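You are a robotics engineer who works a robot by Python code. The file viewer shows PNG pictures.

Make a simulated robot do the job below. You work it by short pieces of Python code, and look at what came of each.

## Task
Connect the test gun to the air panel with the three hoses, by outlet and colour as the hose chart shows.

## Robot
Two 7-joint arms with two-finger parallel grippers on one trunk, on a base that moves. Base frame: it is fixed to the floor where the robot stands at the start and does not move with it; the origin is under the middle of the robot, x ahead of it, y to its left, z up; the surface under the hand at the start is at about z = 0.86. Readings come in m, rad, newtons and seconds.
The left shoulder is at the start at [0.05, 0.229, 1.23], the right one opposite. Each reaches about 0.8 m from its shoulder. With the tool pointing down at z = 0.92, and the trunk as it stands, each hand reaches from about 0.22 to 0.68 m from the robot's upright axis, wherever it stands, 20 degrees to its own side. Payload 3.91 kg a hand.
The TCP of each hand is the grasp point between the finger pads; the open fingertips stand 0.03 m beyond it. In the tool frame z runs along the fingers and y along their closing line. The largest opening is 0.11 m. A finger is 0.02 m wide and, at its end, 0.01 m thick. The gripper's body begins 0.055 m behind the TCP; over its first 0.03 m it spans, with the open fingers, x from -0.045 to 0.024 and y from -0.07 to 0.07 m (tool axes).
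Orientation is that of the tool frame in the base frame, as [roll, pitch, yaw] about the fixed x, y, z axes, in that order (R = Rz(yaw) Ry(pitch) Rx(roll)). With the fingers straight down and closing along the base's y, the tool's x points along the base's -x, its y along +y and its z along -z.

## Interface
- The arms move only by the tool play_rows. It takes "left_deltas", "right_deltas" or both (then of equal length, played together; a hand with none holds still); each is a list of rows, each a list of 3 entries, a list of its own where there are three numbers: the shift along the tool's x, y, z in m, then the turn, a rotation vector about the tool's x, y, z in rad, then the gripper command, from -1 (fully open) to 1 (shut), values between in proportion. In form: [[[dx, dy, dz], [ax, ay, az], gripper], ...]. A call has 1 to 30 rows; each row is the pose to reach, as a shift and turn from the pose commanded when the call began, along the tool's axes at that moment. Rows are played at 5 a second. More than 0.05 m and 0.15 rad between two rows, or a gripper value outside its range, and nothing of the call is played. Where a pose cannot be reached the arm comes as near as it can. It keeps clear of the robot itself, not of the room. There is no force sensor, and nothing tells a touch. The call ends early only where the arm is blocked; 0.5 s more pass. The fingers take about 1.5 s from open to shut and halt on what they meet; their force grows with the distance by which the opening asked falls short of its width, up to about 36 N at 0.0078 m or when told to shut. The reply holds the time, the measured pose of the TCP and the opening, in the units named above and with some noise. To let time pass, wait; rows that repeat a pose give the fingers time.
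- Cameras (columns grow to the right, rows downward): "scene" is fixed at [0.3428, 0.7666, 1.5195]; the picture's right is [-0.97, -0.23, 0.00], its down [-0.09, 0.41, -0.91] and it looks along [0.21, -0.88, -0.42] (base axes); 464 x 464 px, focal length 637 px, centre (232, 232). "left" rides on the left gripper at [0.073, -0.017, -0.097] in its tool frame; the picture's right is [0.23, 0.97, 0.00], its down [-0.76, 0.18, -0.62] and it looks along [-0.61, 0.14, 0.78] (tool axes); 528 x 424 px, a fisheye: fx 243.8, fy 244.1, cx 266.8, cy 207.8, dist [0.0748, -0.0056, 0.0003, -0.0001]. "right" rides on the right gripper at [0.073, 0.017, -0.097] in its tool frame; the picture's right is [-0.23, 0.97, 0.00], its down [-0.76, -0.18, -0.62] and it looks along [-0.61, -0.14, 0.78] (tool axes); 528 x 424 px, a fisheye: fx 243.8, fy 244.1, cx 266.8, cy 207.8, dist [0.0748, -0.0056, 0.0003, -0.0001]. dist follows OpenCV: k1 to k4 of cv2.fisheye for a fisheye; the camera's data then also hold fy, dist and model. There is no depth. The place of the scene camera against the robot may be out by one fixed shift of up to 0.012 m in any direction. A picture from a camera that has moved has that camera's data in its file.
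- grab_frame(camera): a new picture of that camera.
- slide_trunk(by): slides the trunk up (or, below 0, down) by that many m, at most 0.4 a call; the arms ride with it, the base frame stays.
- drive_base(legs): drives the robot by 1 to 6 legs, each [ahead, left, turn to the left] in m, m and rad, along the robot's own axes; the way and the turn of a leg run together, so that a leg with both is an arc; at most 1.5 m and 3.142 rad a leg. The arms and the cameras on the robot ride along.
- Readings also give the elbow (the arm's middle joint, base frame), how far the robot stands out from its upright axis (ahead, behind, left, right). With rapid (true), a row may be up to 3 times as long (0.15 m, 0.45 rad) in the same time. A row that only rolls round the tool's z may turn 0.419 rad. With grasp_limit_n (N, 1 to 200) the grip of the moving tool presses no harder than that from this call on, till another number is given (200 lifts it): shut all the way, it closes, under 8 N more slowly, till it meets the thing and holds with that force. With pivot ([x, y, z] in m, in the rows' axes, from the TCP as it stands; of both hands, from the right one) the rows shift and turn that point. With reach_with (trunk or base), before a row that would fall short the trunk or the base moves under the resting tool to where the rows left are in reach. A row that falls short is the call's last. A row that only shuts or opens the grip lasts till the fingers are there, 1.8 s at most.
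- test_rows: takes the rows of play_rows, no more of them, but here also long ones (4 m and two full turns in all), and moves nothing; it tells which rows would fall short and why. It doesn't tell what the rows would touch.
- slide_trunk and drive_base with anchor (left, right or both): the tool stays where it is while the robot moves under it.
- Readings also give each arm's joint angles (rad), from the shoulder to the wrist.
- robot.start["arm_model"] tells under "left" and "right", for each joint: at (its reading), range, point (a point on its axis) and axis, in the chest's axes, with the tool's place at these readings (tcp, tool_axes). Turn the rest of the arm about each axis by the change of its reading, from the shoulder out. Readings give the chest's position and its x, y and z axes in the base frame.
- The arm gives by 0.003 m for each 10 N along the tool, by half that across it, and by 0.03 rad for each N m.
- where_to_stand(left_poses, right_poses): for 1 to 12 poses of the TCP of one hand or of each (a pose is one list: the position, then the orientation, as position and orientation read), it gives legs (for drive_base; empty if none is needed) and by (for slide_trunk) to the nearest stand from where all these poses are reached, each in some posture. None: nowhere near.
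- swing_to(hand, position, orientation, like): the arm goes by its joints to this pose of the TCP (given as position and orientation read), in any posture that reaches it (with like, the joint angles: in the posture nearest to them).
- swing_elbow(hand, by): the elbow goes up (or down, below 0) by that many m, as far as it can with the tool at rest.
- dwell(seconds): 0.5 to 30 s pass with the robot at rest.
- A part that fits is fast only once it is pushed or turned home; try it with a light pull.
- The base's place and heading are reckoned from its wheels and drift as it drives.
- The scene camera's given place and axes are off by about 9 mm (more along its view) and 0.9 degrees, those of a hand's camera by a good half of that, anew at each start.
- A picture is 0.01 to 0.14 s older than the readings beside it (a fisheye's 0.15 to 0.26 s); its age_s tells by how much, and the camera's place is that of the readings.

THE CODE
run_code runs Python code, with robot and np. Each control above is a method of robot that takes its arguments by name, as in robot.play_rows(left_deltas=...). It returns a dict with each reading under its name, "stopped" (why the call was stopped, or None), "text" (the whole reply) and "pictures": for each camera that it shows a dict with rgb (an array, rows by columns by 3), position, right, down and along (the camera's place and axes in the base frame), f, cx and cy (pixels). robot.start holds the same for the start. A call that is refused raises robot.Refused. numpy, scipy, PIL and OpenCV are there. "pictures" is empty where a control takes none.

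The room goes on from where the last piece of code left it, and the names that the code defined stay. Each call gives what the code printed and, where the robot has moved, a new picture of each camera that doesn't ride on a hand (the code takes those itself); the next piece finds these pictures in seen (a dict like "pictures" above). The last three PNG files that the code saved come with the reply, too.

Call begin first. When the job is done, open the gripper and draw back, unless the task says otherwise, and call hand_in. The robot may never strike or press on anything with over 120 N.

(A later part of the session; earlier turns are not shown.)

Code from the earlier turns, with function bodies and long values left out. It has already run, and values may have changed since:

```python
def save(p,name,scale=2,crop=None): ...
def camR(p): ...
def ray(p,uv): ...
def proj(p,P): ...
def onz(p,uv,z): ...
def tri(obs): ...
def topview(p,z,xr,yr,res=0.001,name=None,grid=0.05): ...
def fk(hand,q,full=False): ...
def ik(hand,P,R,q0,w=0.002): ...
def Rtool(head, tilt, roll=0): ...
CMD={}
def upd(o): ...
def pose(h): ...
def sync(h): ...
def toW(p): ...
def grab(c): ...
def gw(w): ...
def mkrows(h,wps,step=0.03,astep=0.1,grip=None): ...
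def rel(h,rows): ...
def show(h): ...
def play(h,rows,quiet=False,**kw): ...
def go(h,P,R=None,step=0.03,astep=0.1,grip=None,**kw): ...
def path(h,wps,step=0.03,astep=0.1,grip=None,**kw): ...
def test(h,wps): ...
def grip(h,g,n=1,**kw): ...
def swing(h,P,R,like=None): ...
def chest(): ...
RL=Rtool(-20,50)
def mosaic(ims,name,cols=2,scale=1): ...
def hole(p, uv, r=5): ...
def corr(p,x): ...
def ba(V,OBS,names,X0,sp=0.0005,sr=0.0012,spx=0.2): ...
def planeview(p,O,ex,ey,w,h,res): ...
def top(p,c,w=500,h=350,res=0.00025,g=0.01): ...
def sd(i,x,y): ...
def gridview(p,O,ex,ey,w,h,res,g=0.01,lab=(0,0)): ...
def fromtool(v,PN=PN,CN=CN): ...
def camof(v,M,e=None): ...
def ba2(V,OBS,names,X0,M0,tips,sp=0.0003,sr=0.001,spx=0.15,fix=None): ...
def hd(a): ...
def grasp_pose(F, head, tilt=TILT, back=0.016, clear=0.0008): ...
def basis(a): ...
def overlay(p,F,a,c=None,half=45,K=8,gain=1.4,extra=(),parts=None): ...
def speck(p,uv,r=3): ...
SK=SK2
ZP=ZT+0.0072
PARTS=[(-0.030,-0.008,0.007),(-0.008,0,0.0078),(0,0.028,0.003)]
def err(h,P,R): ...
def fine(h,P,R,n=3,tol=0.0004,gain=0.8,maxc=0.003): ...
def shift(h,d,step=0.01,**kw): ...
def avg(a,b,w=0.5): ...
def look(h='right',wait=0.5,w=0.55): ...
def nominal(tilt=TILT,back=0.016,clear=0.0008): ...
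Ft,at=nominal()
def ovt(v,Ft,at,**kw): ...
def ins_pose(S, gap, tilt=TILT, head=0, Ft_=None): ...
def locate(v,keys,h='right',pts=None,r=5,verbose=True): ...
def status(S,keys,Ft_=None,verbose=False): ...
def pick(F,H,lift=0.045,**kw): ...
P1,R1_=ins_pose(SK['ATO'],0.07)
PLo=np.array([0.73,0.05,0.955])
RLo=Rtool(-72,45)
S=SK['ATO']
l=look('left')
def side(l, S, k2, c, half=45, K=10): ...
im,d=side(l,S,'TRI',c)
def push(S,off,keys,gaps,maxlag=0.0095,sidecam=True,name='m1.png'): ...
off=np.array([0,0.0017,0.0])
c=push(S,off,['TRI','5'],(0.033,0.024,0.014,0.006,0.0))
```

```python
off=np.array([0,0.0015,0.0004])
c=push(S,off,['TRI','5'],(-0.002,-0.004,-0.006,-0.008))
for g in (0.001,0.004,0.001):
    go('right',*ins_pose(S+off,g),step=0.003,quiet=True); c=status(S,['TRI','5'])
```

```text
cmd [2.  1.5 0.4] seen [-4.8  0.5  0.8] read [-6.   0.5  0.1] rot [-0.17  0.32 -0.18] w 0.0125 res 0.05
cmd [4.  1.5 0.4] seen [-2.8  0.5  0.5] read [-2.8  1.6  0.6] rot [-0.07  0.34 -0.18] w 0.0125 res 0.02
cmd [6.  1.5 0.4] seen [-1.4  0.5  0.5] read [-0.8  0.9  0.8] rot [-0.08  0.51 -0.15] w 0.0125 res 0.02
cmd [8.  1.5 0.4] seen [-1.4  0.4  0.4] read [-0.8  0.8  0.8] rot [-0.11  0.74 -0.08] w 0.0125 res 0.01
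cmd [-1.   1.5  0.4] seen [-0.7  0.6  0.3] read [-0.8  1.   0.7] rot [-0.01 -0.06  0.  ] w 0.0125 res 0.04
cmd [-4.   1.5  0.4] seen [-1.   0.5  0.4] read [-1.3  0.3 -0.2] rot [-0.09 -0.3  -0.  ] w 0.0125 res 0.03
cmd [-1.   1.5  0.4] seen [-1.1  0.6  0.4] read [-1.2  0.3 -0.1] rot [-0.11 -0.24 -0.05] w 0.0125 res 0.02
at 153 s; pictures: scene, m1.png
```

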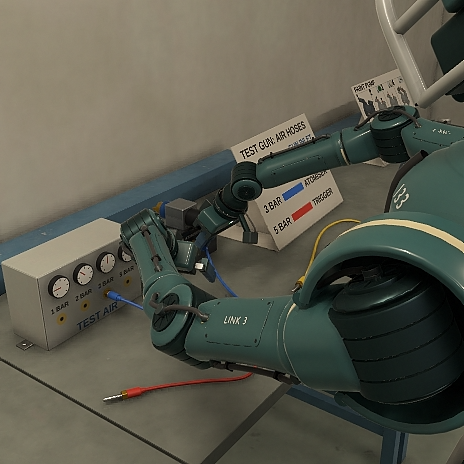

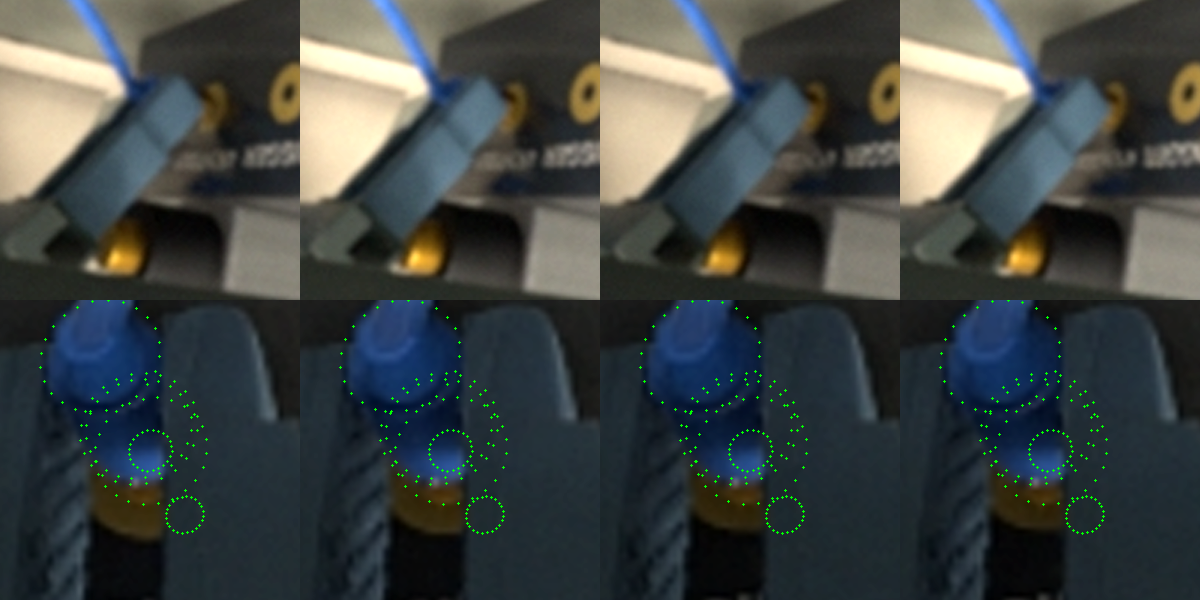

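```python
go('right',*ins_pose(S+off,-0.005),step=0.003,quiet=True); c=status(S,['TRI','5'])
go('right',*ins_pose(S+off,0.001),step=0.003,quiet=True)
grip('right',gw(0.032),3)
shift('right',[-0.028,0,0.033],step=0.01); shift('right',[-0.05,0,0.03],step=0.02)
l=look('left',0)
path('left',[(PLo+[0,0,0.06],RLo),([0.62,0.35,1.07],Rtool(-55,45)),([0.54,0.55,1.08],RL)],step=0.03)
go('right',[0.72,-0.03,0.99],Rtool(-25,30),grip=-1.0)
b=look(); c=locate(b,['TRI'])
mosaic([overlay(c,S-[0.001,0,0],[1,0,0],half=40,K=9,parts=PARTS[:2],gain=2),overlay(l,S,[1,0,0],half=40,K=9,parts=[],gain=2)],'m1.png',2,1)
go('right',[0.58,0.10,1.08],Rtool(0,0))
f1=look(); save(f1,'right.png')
save(top(f1,[0.62,0.05,ZP],1100,700,res=0.0006,g=0.05),'m2.png',1)
```

```text
cmd [5.  1.5 0.4] seen [-0.8  0.5  0.3] read [-1.4  1.2  0.6] rot [-0.09  0.51  0.01] w 0.0125 res 0.01
right P [ 0.7976 -0.1144  0.934 ] err mm [-1.6  0.2  0.8] rot err deg [-0.03 -0.01 -0.26] w 0.0314 q [ 1.5   0.63 -1.96  1.08  1.32 -0.64  0.69] elb [ 0.42 -0.21  1.2 ] t 155.9
right P [ 0.7706 -0.1143  0.9668] err mm [-0.6  0.4  0.6] rot err deg [-0.03 -0.01 -0.26] w 0.0314 q [ 1.6   0.74 -1.99  1.3   1.24 -0.7   0.81] elb [ 0.41 -0.24  1.23] t 157.3
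right P [ 0.72   -0.1143  0.9951] err mm [-1.2  0.4 -1.1] rot err deg [-0.03 -0.01 -0.26] w 0.0314 q [ 1.68  0.9  -1.98  1.59  1.13 -0.81  0.94] elb [ 0.37 -0.27  1.25] t 158.8
left P [0.5402 0.5487 1.0786] err mm [ 0.2 -1.3 -1.4] rot err deg [-0.01 -0.2  -0.11] w 0.1099 q [ 0.28  1.95 -0.62  2.26  1.21 -0.25  0.55] elb [0.16 0.71 1.33] t 163.7
right P [ 0.7196 -0.0294  0.9892] err mm [-0.4  0.6 -0.8] rot err deg [ 0.18  0.08 -0.2 ] w 0.11 q [ 1.63  0.59 -1.92  1.49  1.1  -1.18  1.52] elb [ 0.44 -0.2   1.25] t 165.2
locate corr mm [-0.35 -0.87  0.1 ] deg [-0.04  0.01 -0.06] res [-0.02  0.01]
right P [0.5801 0.1013 1.0803] err mm [0.1 1.3 0.3] rot err deg [ 0.09 -0.06  0.05] w 0.11 q [ 1.76  0.49 -1.7   1.68  1.73 -1.5   1.18] elb [ 0.45 -0.17  1.29] t 167.7
at 168 s; pictures: scene, m1.png, right.png, m2.png
```

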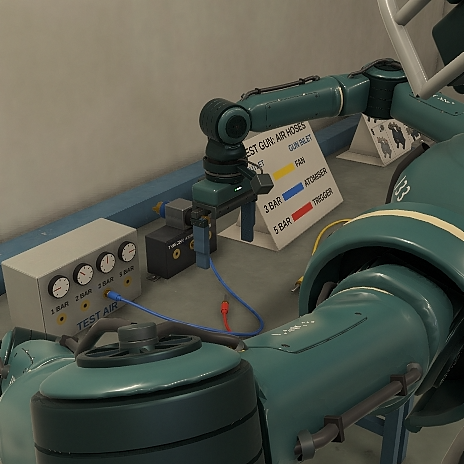

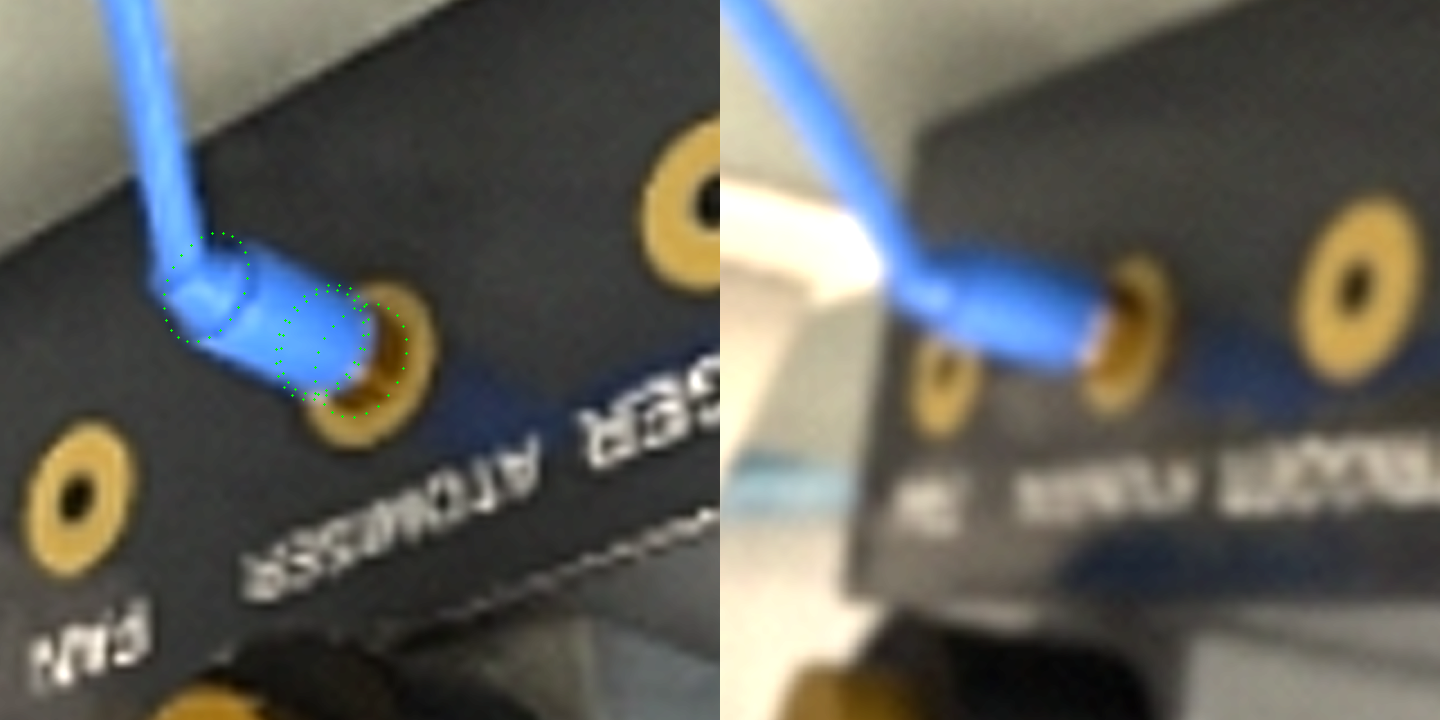

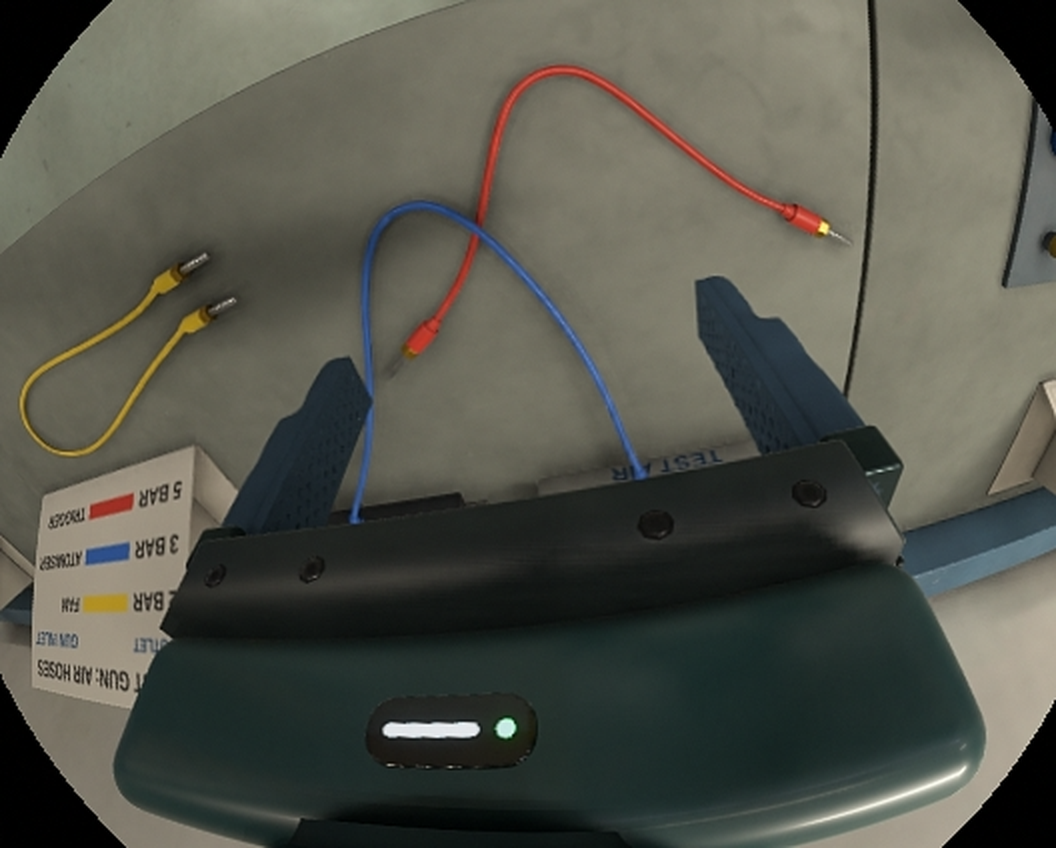

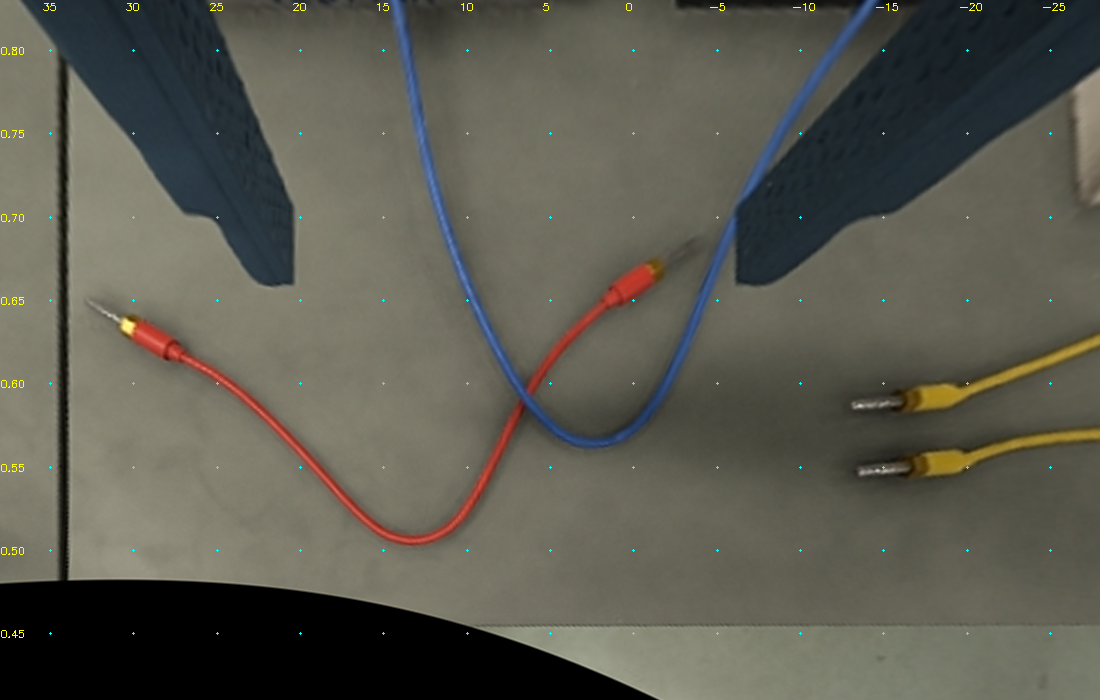

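```python
swing('left',[0.54,0.58,1.10],RL,like=[-0.2,1.0,0.5,2.2,1.2,-1.1,0.1])
go('right',[0.68,-0.02,1.0],Rtool(10,15))
d1=look()
go('right',[0.655,0.015,0.97],Rtool(-55,33))
d2=look()
mosaic([top(d1,[0.67,-0.01,ZP],700,500),top(d2,[0.67,-0.01,ZP],700,500)],'m1.png',2,1)
save(d2,'right.png')
```

```text
left P [0.5394 0.5809 1.0994] err mm [-0.6  0.9 -0.6] rot err deg [ 0.   -0.27 -0.06] w 0.1099 q [-0.47  1.12  0.68  2.19  1.35 -1.06 -0.03] elb [0.13 0.7  1.12] t 170.9
right P [ 0.6789 -0.0213  0.9993] err mm [-1.1 -1.3 -0.7] rot err deg [-0.31 -0.01 -0.01] w 0.11 q [ 1.6   0.71 -1.78  1.54  1.43 -1.18  0.69] elb [ 0.41 -0.23  1.24] t 172.5
right P [0.6546 0.0143 0.9709] err mm [-0.4 -0.7  0.9] rot err deg [ 0.05 -0.18 -0.13] w 0.11 q [ 1.53  0.43 -1.86  1.56  1.04 -1.58  2.18] elb [ 0.46 -0.15  1.22] t 175.8
at 176 s; pictures: scene, m1.png, right.png
```

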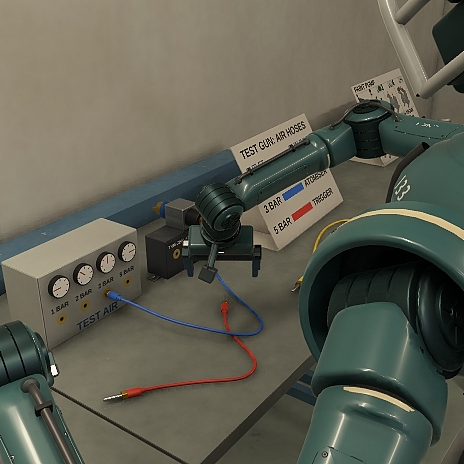

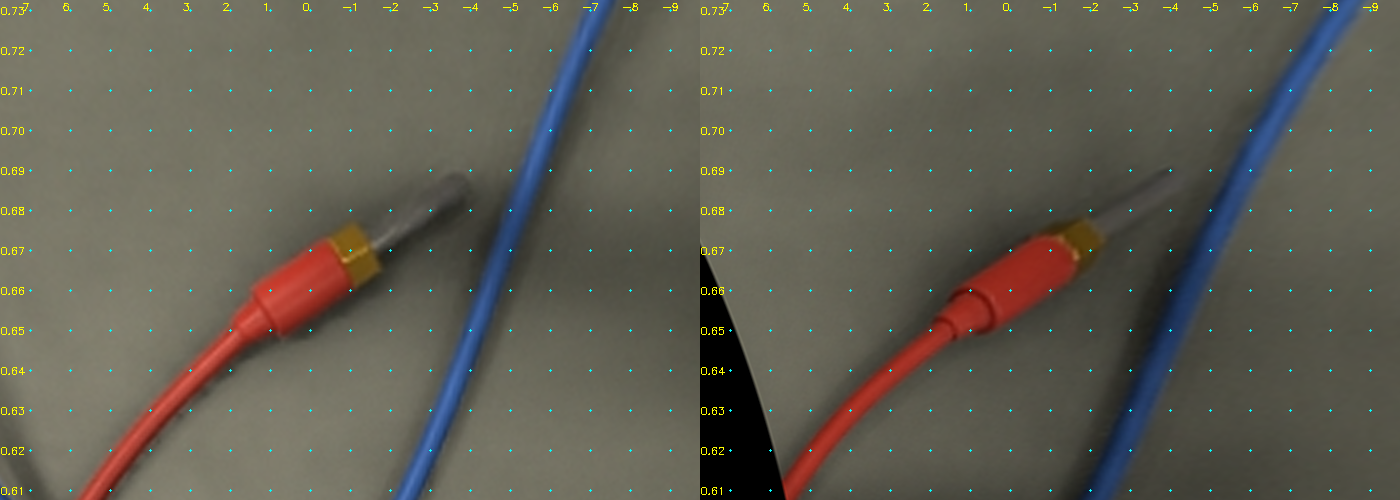

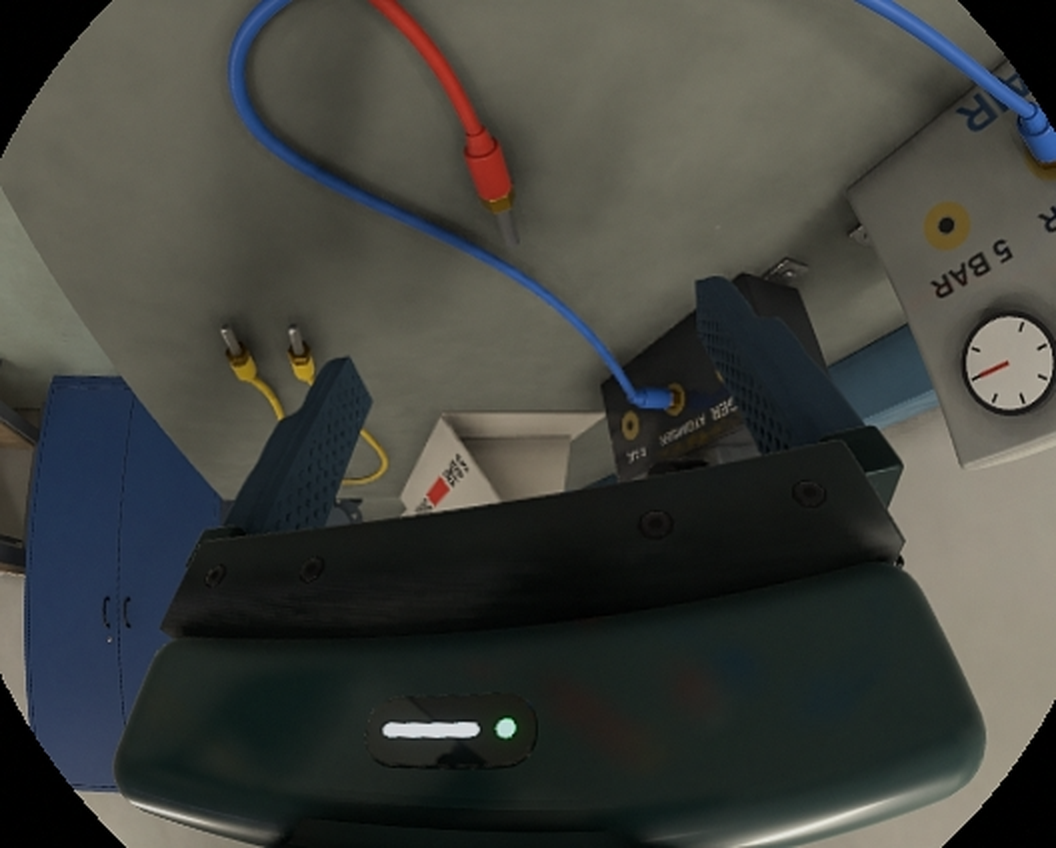

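```python
def hover(F,H,views=(),w=0.032):
    Pg,Rg=grasp_pose(F,H)
    test('right',[(Pg+[0,0,0.03],Rg),(Pg,Rg)])
    go('right',Pg+[0,0,0.05],Rg,step=0.02,grip=gw(w),quiet=True); grip('right',gw(w),2,quiet=True)
    go('right',Pg+[0,0,0.02],Rg,step=0.01)
    e1=look()
    mosaic([overlay(v,F,hd(H),half=40,K=6) for v in (*views,e1)],'m1.png',3,1)
    return e1
F=[0.6715,-0.0162,ZP]; H=-55.5
e1=hover(F,H,(d1,d2)); save(e1,'right.png')
```

```text
every row is in reach
right P [0.6521 0.0098 0.9098] err mm [-0.7 -1.2 -0.3] rot err deg [-0.01 -0.1   0.02] w 0.0316 q [ 1.43  0.39 -1.92  1.49  0.95 -1.52  2.24] elb [ 0.46 -0.14  1.19] t 178.6
at 179 s; pictures: scene, m1.png, right.png
```

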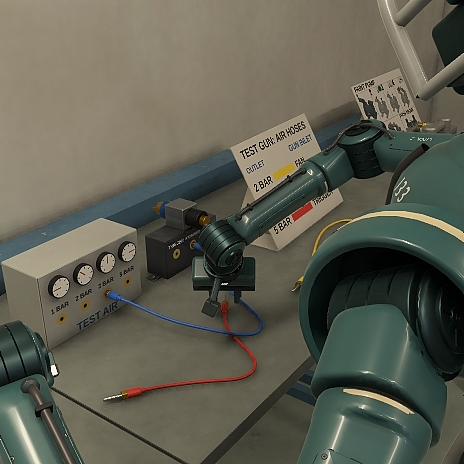

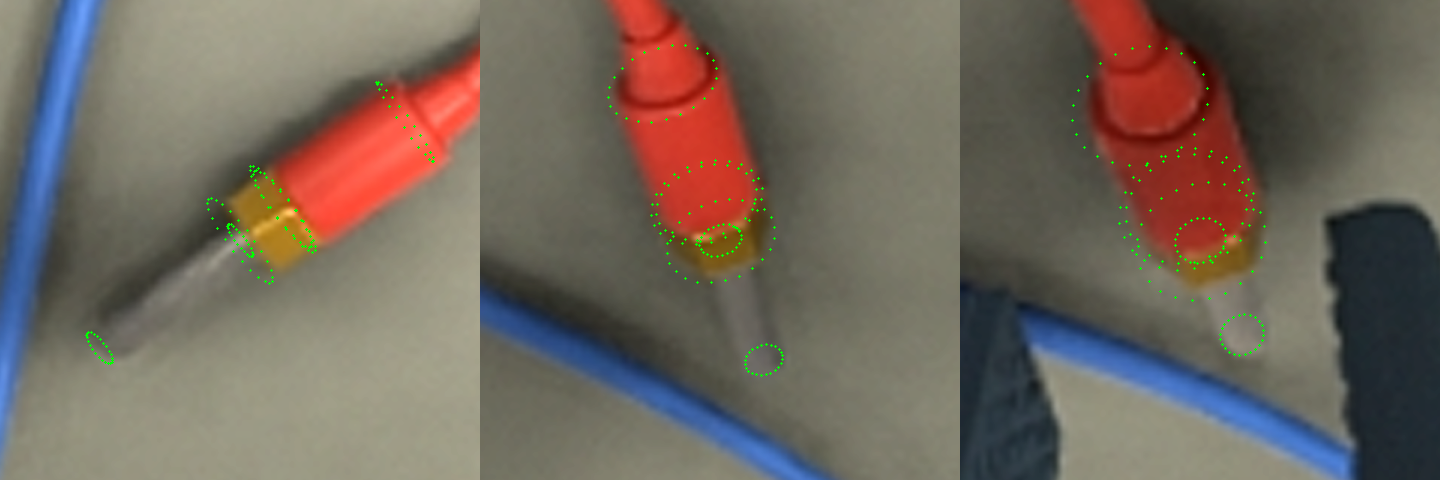

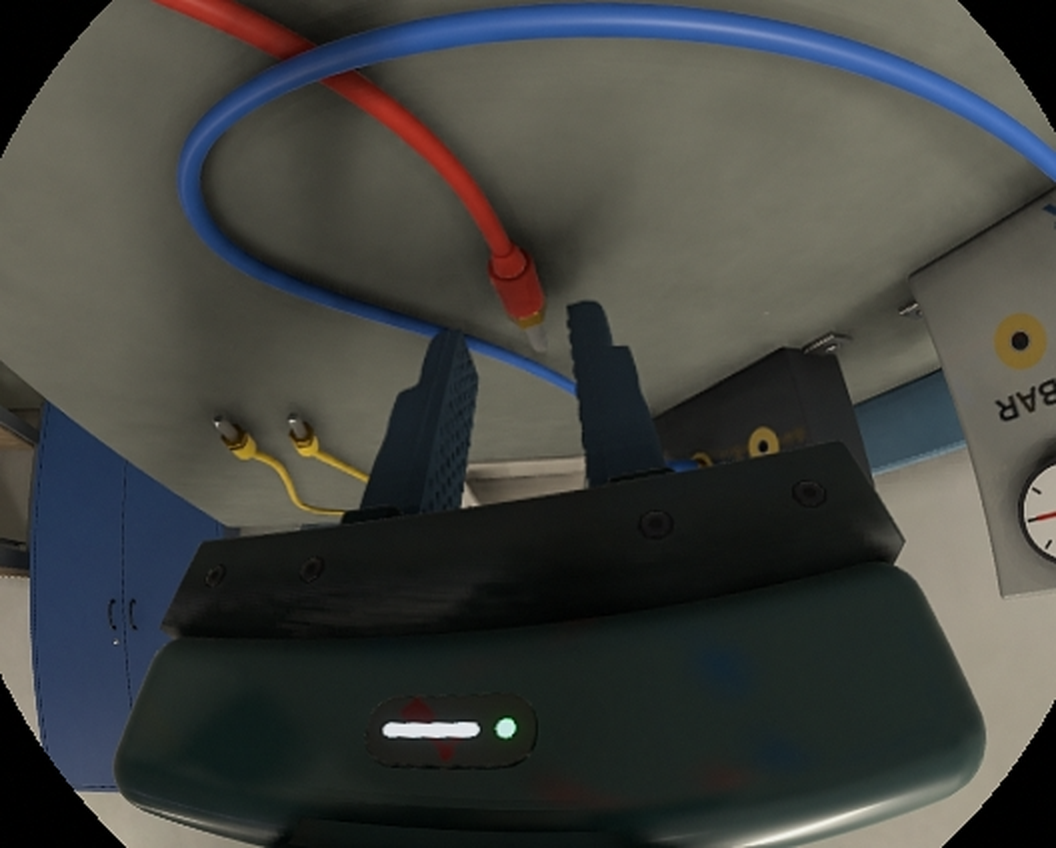

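```python
F=[0.6709,-0.0147,ZP]; H=-56.5
u=pick(F,H,lift=0.04)
```

```text
right P [0.6526 0.013  0.8908] err mm [-0.1  0.3  0.7] rot err deg [-0.12  0.07 -0.03] w 0.0318 q [ 1.4   0.35 -1.95  1.43  0.94 -1.48  2.26] elb [ 0.46 -0.13  1.18] t 180.4
right P [0.6525 0.013  0.891 ] err mm [-0.2  0.2  0.9] rot err deg [-0.12 -0.04  0.09] w 0.0128 q [ 1.4   0.35 -1.95  1.43  0.94 -1.48  2.26] elb [ 0.46 -0.13  1.18] t 182.6
right P [0.6521 0.013  0.9304] err mm [-0.7  0.3  0.3] rot err deg [0.   0.09 0.  ] w 0.0128 q [ 1.46  0.39 -1.9   1.51  0.98 -1.55  2.24] elb [ 0.46 -0.14  1.2 ] t 184.3
at 185 s; pictures: scene, m1.png
```

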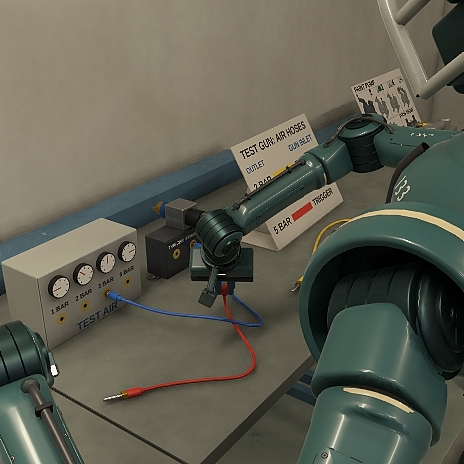

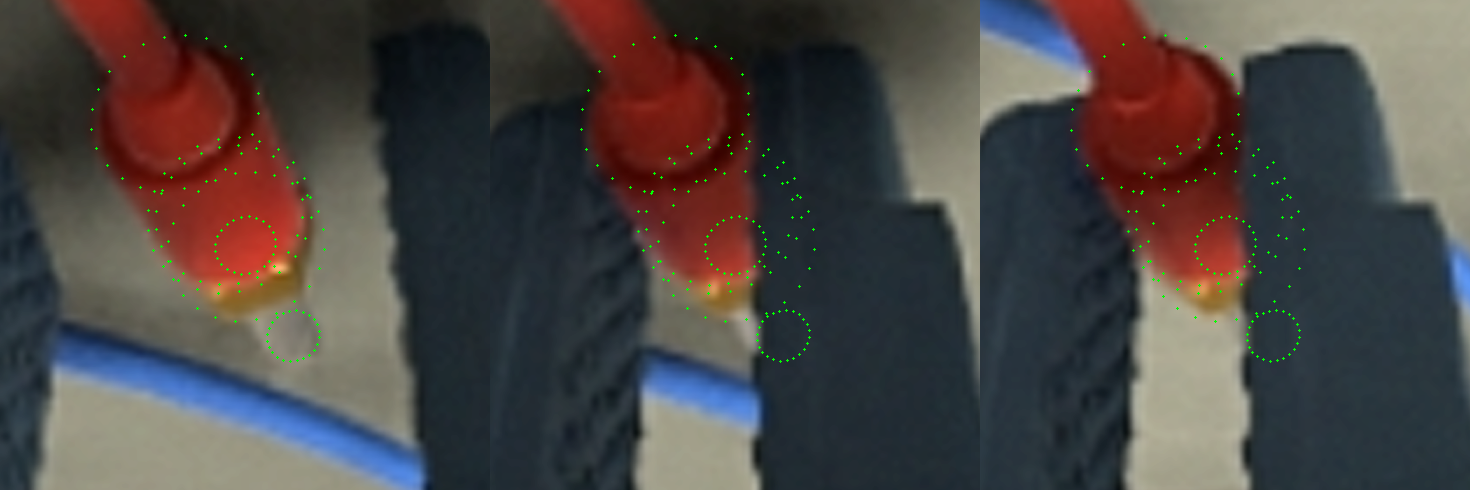

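```python
S=SK['TRI']; off=np.array([0,0.0014,0.0005])
path('right',[([0.69,-0.03,0.935],Rtool(-25,35)),ins_pose(S+off,0.06)],step=0.012,astep=0.06)
go('right',*ins_pose(S+off,0.036),step=0.008)
c=status(S,['5','FAN','2']); save(c,'right.png'); save(ovt(c,Ft,at,half=35,K=10),'m1.png',1)
```

```text
right P [ 0.7392 -0.0618  0.9332] err mm [-0.9 -2.  -0. ] rot err deg [ 0.22 -0.01 -0.2 ] w 0.0128 q [ 1.57  0.69 -2.04  1.44  1.01 -0.72  1.13] elb [ 0.42 -0.22  1.22] t 188.8
right P [ 0.7635 -0.0602  0.9327] err mm [-0.6 -0.3 -0.5] rot err deg [ 0.12 -0.01 -0.27] w 0.0128 q [ 1.55  0.63 -2.02  1.31  1.1  -0.69  1.03] elb [ 0.43 -0.21  1.22] t 189.9
cmd [-36.    1.4   0.5] seen [-36.7   4.3   0.7] read [-36.9   1.2  -0. ] rot [-0.67 -0.09 -2.12] w 0.0128 res 0.84
at 190 s; pictures: scene, right.png, m1.png
```

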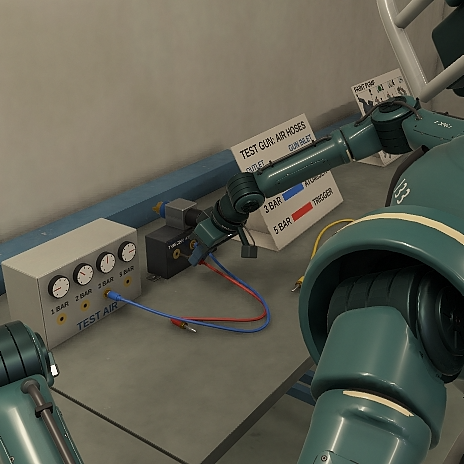

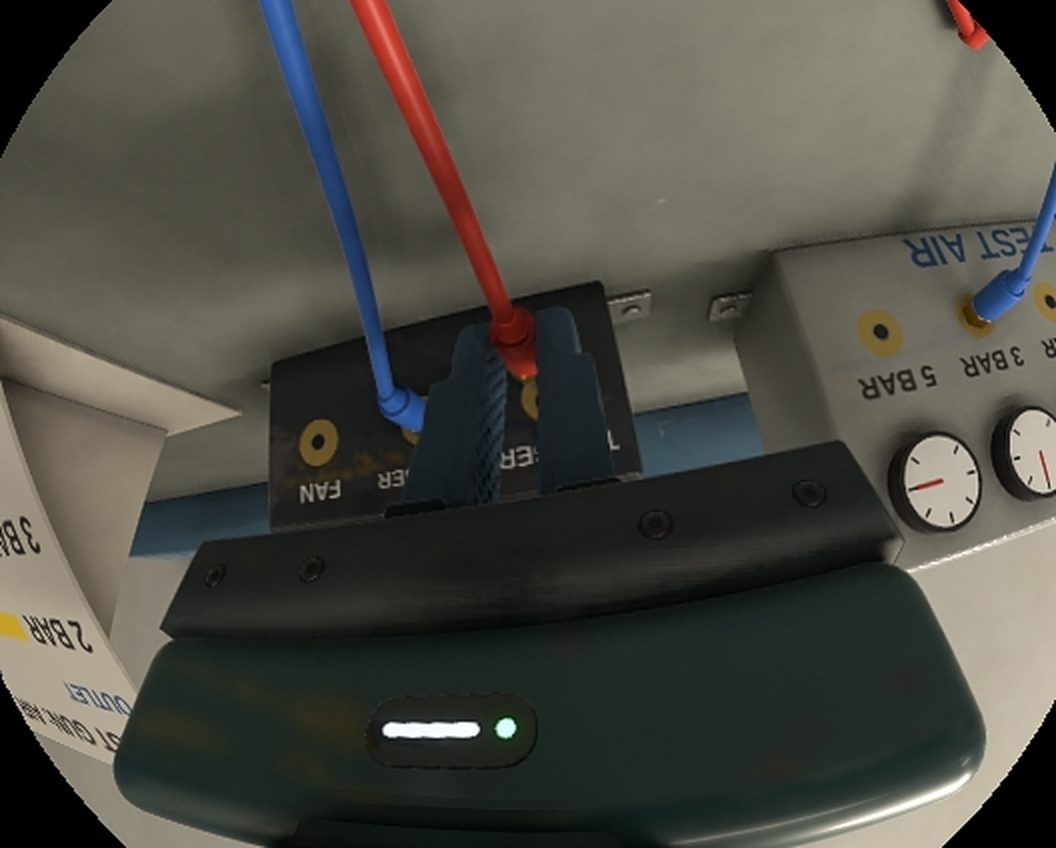

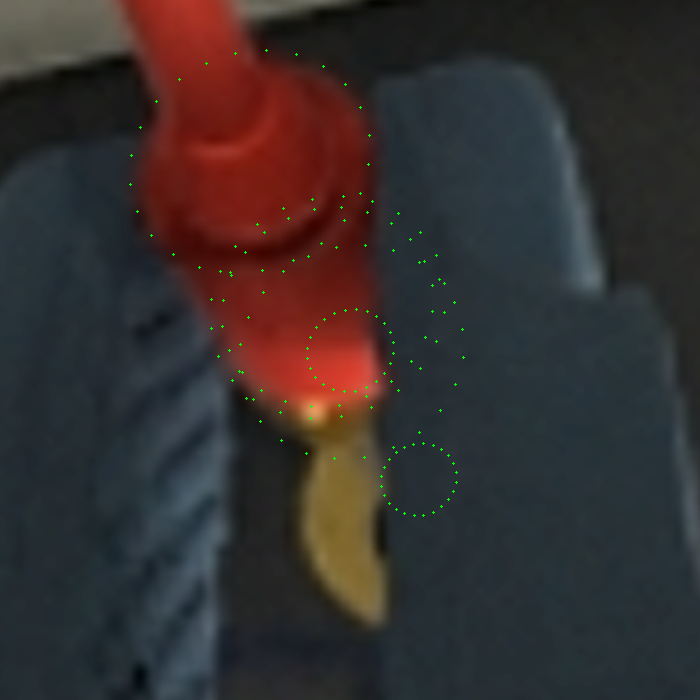

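```python
def align(S,off,keys,want=np.array([0.0006,0.0004]),gap=0.034,n=2):
    off=np.array(off,float)
    for i in range(n+1):
        go('right',*ins_pose(S+off,gap),step=0.005,quiet=True)
        c=status(S,keys); P,R=c['tool']; e=want-(P+R@Ft-S)[1:]
        if np.abs(e).max()<0.0004 or i==n: break
        off[1:]+=np.clip(e,-0.002,0.002)
    return off,e
keys=['5','FAN']
off,e=align(S,off,keys); print(off,e)
if np.abs(e).max()<0.0007:
    c=push(S,off,keys,(0.024,0.014,0.006,0.0,-0.004,-0.006,-0.008),sidecam=False)
```

```text
cmd [-34.    1.4   0.5] seen [-35.3  -0.1   0.9] read [-34.4   0.2   0.1] rot [ 0.16 -0.07 -0.08] w 0.0128 res 0.01
cmd [-34.    2.1  -0. ] seen [-35.2   1.6   0.8] read [-34.9   3.5   0.7] rot [ 0.14 -0.07 -0.13] w 0.0128 res 0.01
cmd [-34.    1.1  -0.4] seen [-35.3  -0.1  -0.5] read [-35.    0.   -0.5] rot [ 0.16 -0.06 -0.07] w 0.0128 res 0.01
[ 0.          0.00113417 -0.00042015] [0.00066309 0.00085261]
at 193 s; pictures: scene
```

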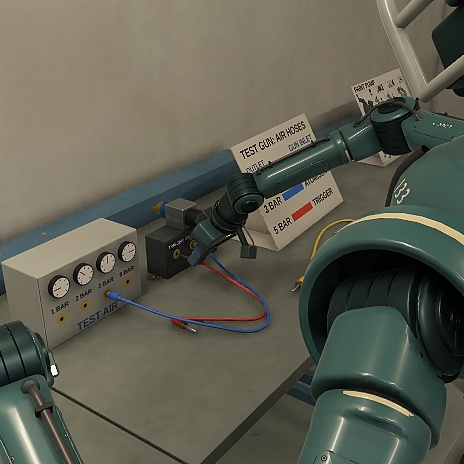

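```python
off=np.array([0,0.0017,0.0002])
c=push(S,off,keys,(0.032,0.024,0.014,0.006,0.0,-0.004,-0.006,-0.008),sidecam=False)
```

```text
cmd [-32.    1.7   0.2] seen [-33.1   0.9   0.7] read [-32.7   1.1   0.5] rot [ 0.11 -0.01 -0.22] w 0.0128 res 0.01
cmd [-24.    1.7   0.2] seen [-25.6   0.7   0.5] read [-25.5   0.9  -0.6] rot [ 0.1  -0.02 -0.16] w 0.0128 res 0.02
cmd [-14.    1.7   0.2] seen [-16.4   1.    0.4] read [-16.6   2.2   1.1] rot [ 0.11  0.11 -0.25] w 0.0128 res 0.01
cmd [-6.   1.7  0.2] seen [-12.2   0.9   0.6] read [-11.7   1.1   1.2] rot [ 0.04  0.46 -0.24] w 0.0128 res 0.01
cmd [0.  1.7 0.2] seen [-7.   0.6  0.6] read [-6.8 -0.   1.1] rot [-0.14  0.63 -0.17] w 0.0128 res 0.01
cmd [4.  1.7 0.2] seen [-1.9  0.5  0.6] read [-1.   1.6  0. ] rot [-0.16  0.45 -0.11] w 0.0128 res 0.01
cmd [6.  1.7 0.2] seen [-0.9  0.4  0.6] read [ 0.1  1.  -0. ] rot [-0.12  0.68 -0.12] w 0.0128 res 0.01
cmd [8.  1.7 0.2] seen [-0.9  0.2  0.6] read [0.2 1.1 0. ] rot [-0.13  0.74 -0.06] w 0.0128 res 0.01
at 203 s; pictures: scene
```

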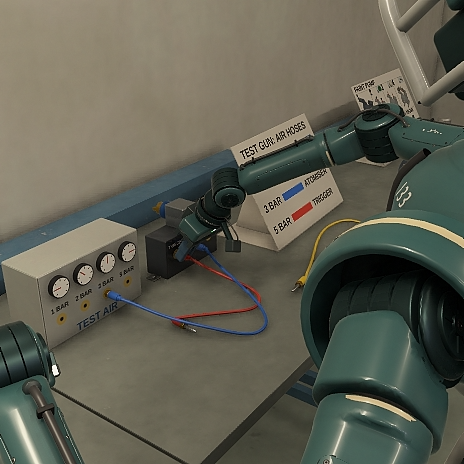

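```python
def finish(S,off,keys):
    for g in (0.001,0.004,-0.005):
        go('right',*ins_pose(S+off,g),step=0.003,quiet=True); c=status(S,keys)
    go('right',*ins_pose(S+off,0.001),step=0.003,quiet=True)
    grip('right',gw(0.030),3,quiet=True)
    shift('right',[-0.028,0,0.035],step=0.01,quiet=True); shift('right',[-0.045,0,0.035],step=0.02)
finish(S,off,keys)
go('right',[0.70,0.06,1.02],Rtool(0,15),grip=-1.0)
d1=look(); save(d1,'right.png')
save(top(d1,[0.70,0.05,ZP],1000,700,res=0.0004,g=0.02),'m2.png',1)
```

```text
cmd [-1.   1.7  0.2] seen [-1.   0.5  0.5] read [-0.4  1.6  0.4] rot [-0.14 -0.06 -0.19] w 0.0128 res 0.02
cmd [-4.   1.7  0.2] seen [-1.1  0.3  0.5] read [-0.4  1.7  0.4] rot [-0.06 -0.41 -0.05] w 0.0128 res 0.01
cmd [5.  1.7 0.2] seen [-1.1  0.6  0.6] read [-0.4  1.7  0.6] rot [-0.24  0.28 -0.3 ] w 0.0128 res 0.01
right P [ 0.7248 -0.0598  1.0045] err mm [-1.4 -0.2  1.6] rot err deg [ 0.03 -0.24 -0.1 ] w 0.0294 q [ 1.76  0.76 -2.06  1.6   1.12 -0.83  1.1 ] elb [ 0.4  -0.25  1.26] t 211.0
right P [0.7003 0.0601 1.0227] err mm [0.3 0.1 2.7] rot err deg [-0.14  0.05  0.12] w 0.1099 q [ 1.75  0.43 -1.95  1.4   1.57 -1.16  0.97] elb [ 0.45 -0.15  1.28] t 212.4
at 213 s; pictures: scene, right.png, m2.png
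```

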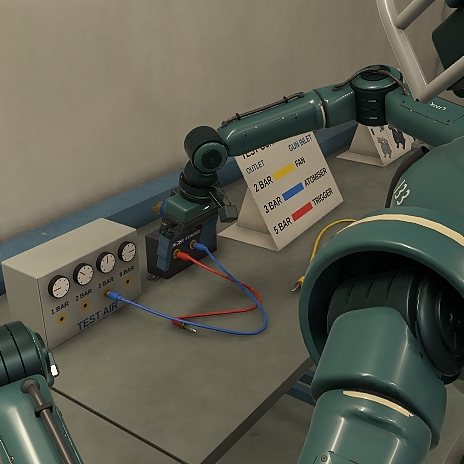

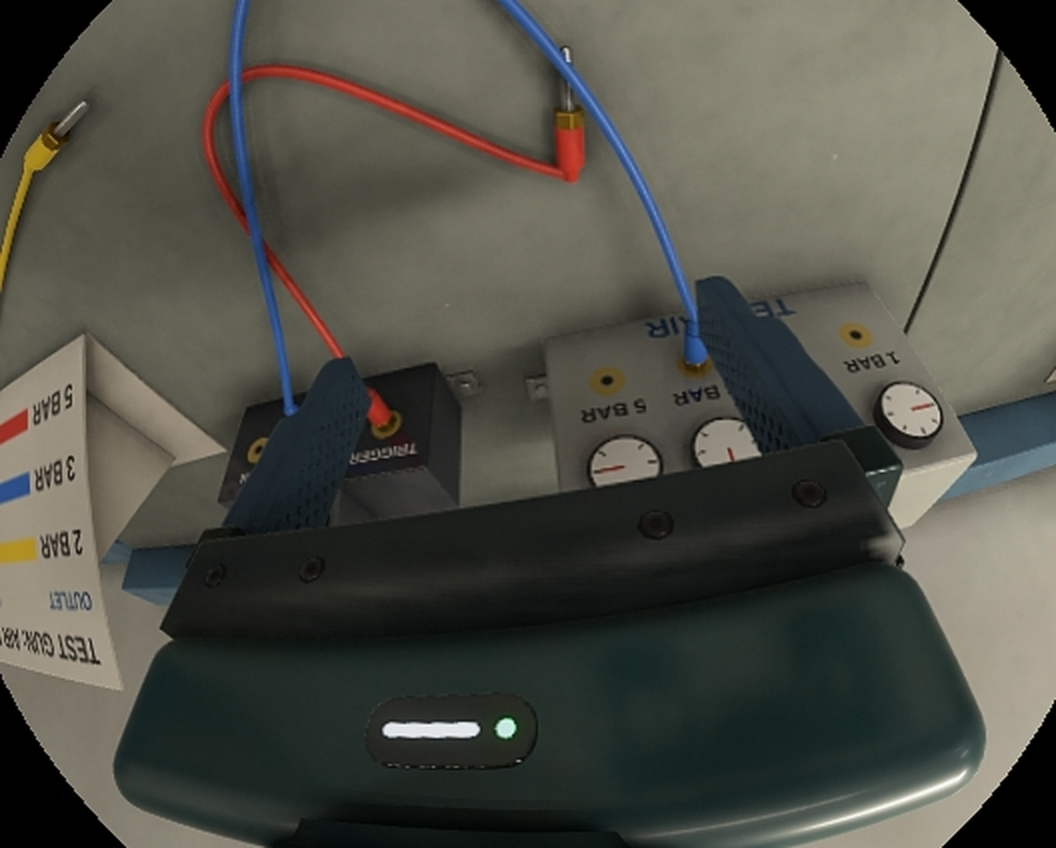

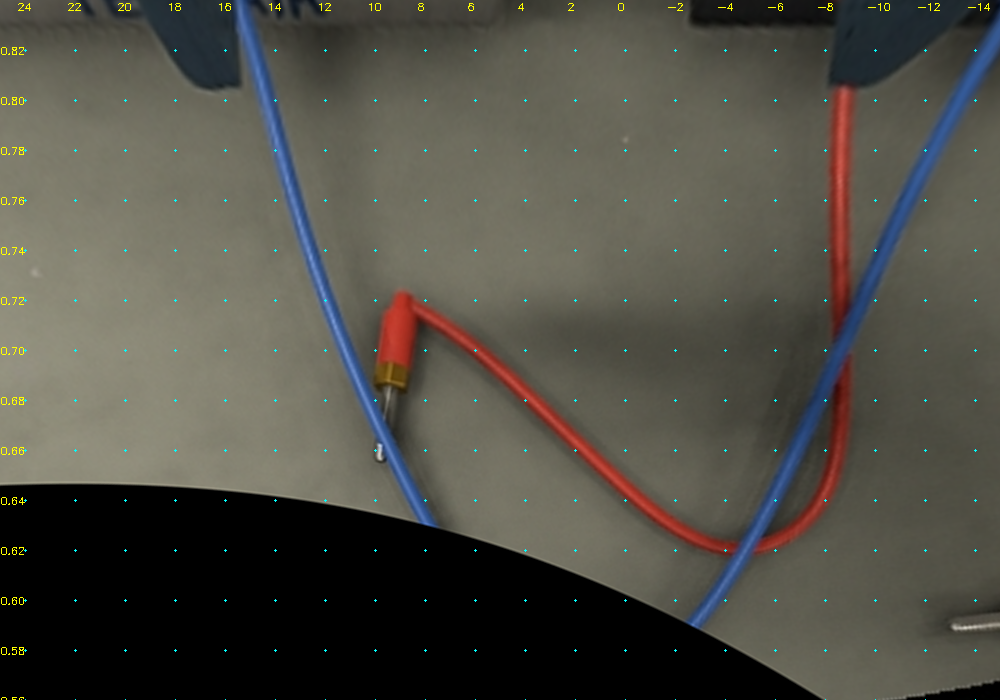

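```python
go('right',[0.66,0.09,1.0],Rtool(0,10))
d2=look()
test('right',[([0.68,0.09,1.0],Rtool(90,5)),([0.69,0.09,0.99],Rtool(173,-5)),([0.69,0.09,0.89],Rtool(173,-5)),([0.70,0.07,0.89],Rtool(90,-5)),([0.745,0.075,0.89],Rtool(5,-5))])
go('right',[0.68,0.07,0.97],Rtool(85,20))
d3=look()
save(d3,'right.png')
mosaic([top(v,[0.70,0.085,ZP],500,560) for v in (d1,d2,d3)],'m1.png',3,1)
```

```text
right P [0.6588 0.0894 1.0007] err mm [-1.2 -0.6  0.7] rot err deg [-0.03 -0.2  -0.02] w 0.1099 q [ 1.72  0.4  -1.94  1.48  1.58 -1.19  1.07] elb [ 0.46 -0.14  1.27] t 213.7
right hand would fall short: row 9 (row 9: the arm is stretched; short by 0.011 m and 0.297 rad; the last pose is in reach with the trunk moved by -0.05 m; with reach_with the robot looks for a place from which the rows are in reach)
right P [0.6804 0.0693 0.9707] err mm [ 0.4 -0.7  0.7] rot err deg [-0.18 -0.02 -0.16] w 0.1099 q [ 1.52  0.53 -1.75  1.28  1.84 -1.1  -0.82] elb [ 0.45 -0.18  1.21] t 217.6
at 218 s; pictures: scene, right.png, m1.png
```

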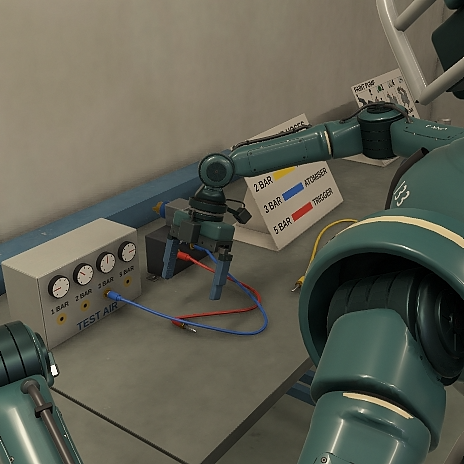

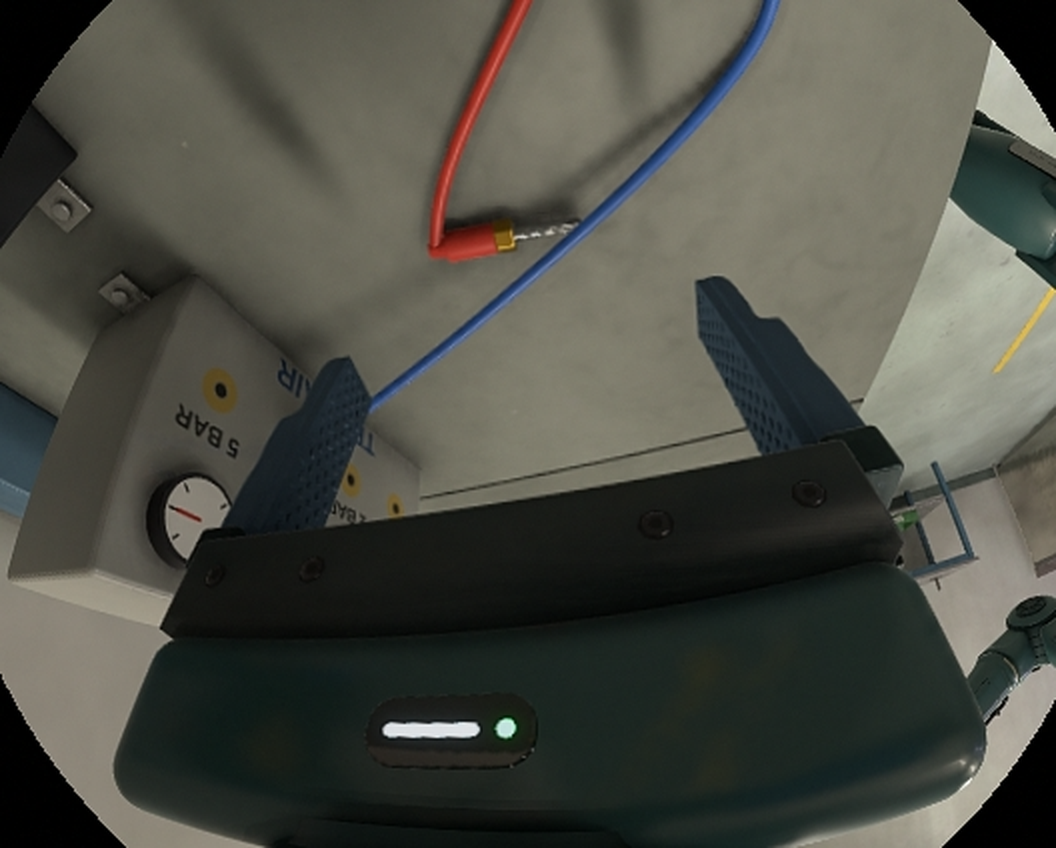

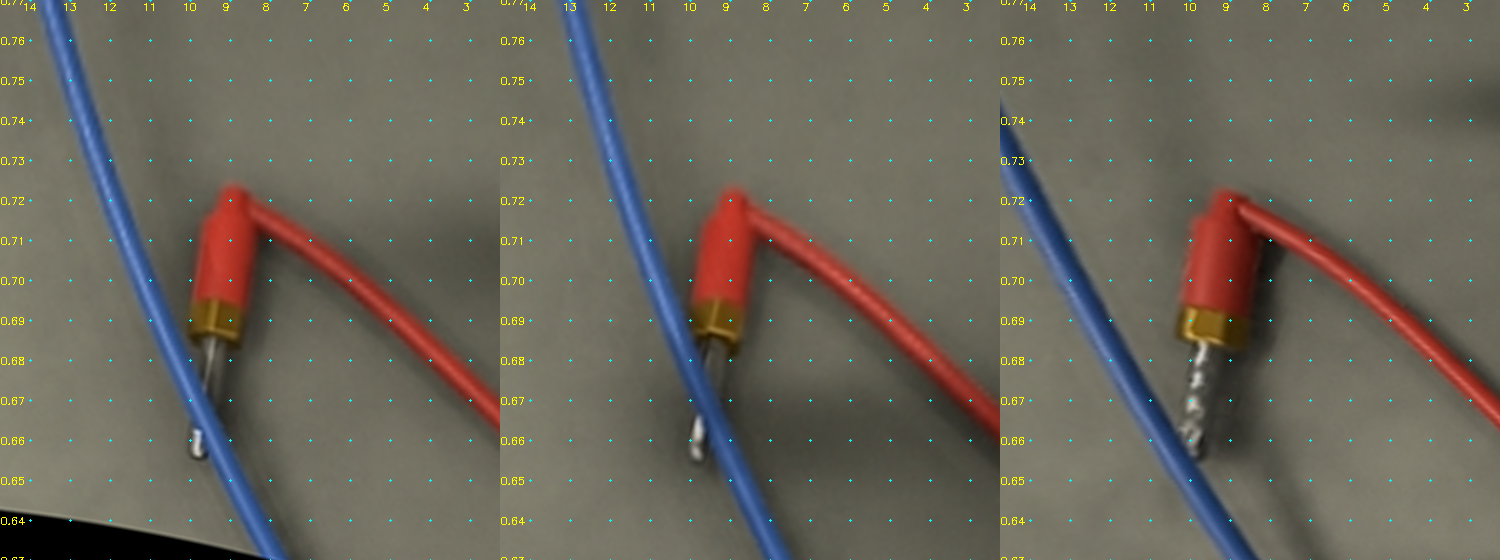

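```python
go('right',[0.68,0.07,1.06],Rtool(85,10),quiet=True)
go('left',[0.54,0.58,1.15],RL,quiet=True)
o=upd(robot.slide_trunk(by=-0.07)); print(o['stopped'],chest())
for h in('left','right'): CMD[h]=(CMD[h][0]-[0,0,0.07],CMD[h][1]); show(h)
Fr=np.array([0.6853,0.0940,ZP]); Hr=173.0
def vpose(F,H,z,back=0.009,tilt=-3):
    R=Rtool(H,tilt); tip=np.array([F[0],F[1],z])-back*hd(H); return tip-0.0295*R[:,2],R
Pv,Rv=vpose(Fr+[0.004,-0.022,0],Hr,0.925)
rear=np.array([0.722,0.062,ZP])
test('right',[(Pv+[-0.02,0,0.03],Rtool(130,0)),(Pv,Rv),vpose(Fr,Hr,0.862),vpose(rear+0.036*hd(90),90,0.865),vpose(rear+0.036*hd(15),15,0.862)])
path('right',[(Pv+[-0.02,0,0.03],Rtool(130,0)),(Pv,Rv)],grip=gw(0.025))
e1=look(); save(e1,'right.png'); save(overlay(e1,Fr,hd(Hr),half=60,K=7),'m1.png',1)
```

```text
None [0.11984473 0.18959929 1.1599    ]
left P [0.5395 0.5795 1.0805] err mm [-0.5 -0.5  0.5] rot err deg [-0.02 -0.32  0.05] w 0.1099 q [-0.42  1.23  0.79  2.18  1.46 -1.15  0.04] elb [0.15 0.71 1.07] t 221.3
right P [0.6792 0.0693 0.9895] err mm [-0.8 -0.7 -0.5] rot err deg [ 0.04  0.2  -0.11] w 0.1099 q [ 1.72  0.46 -1.78  1.27  1.86 -1.35 -0.71] elb [ 0.45 -0.16  1.2 ] t 221.3
every row is in reach
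right P [0.6962 0.0714 0.9546] err mm [-0.5  0.3  0.1] rot err deg [-0.07  0.2  -0.03] w 0.0246 q [ 1.65  0.35 -1.77  1.17  1.67 -1.41 -2.21] elb [ 0.47 -0.13  1.18] t 225.1
at 226 s; pictures: scene, right.png, m1.png
```

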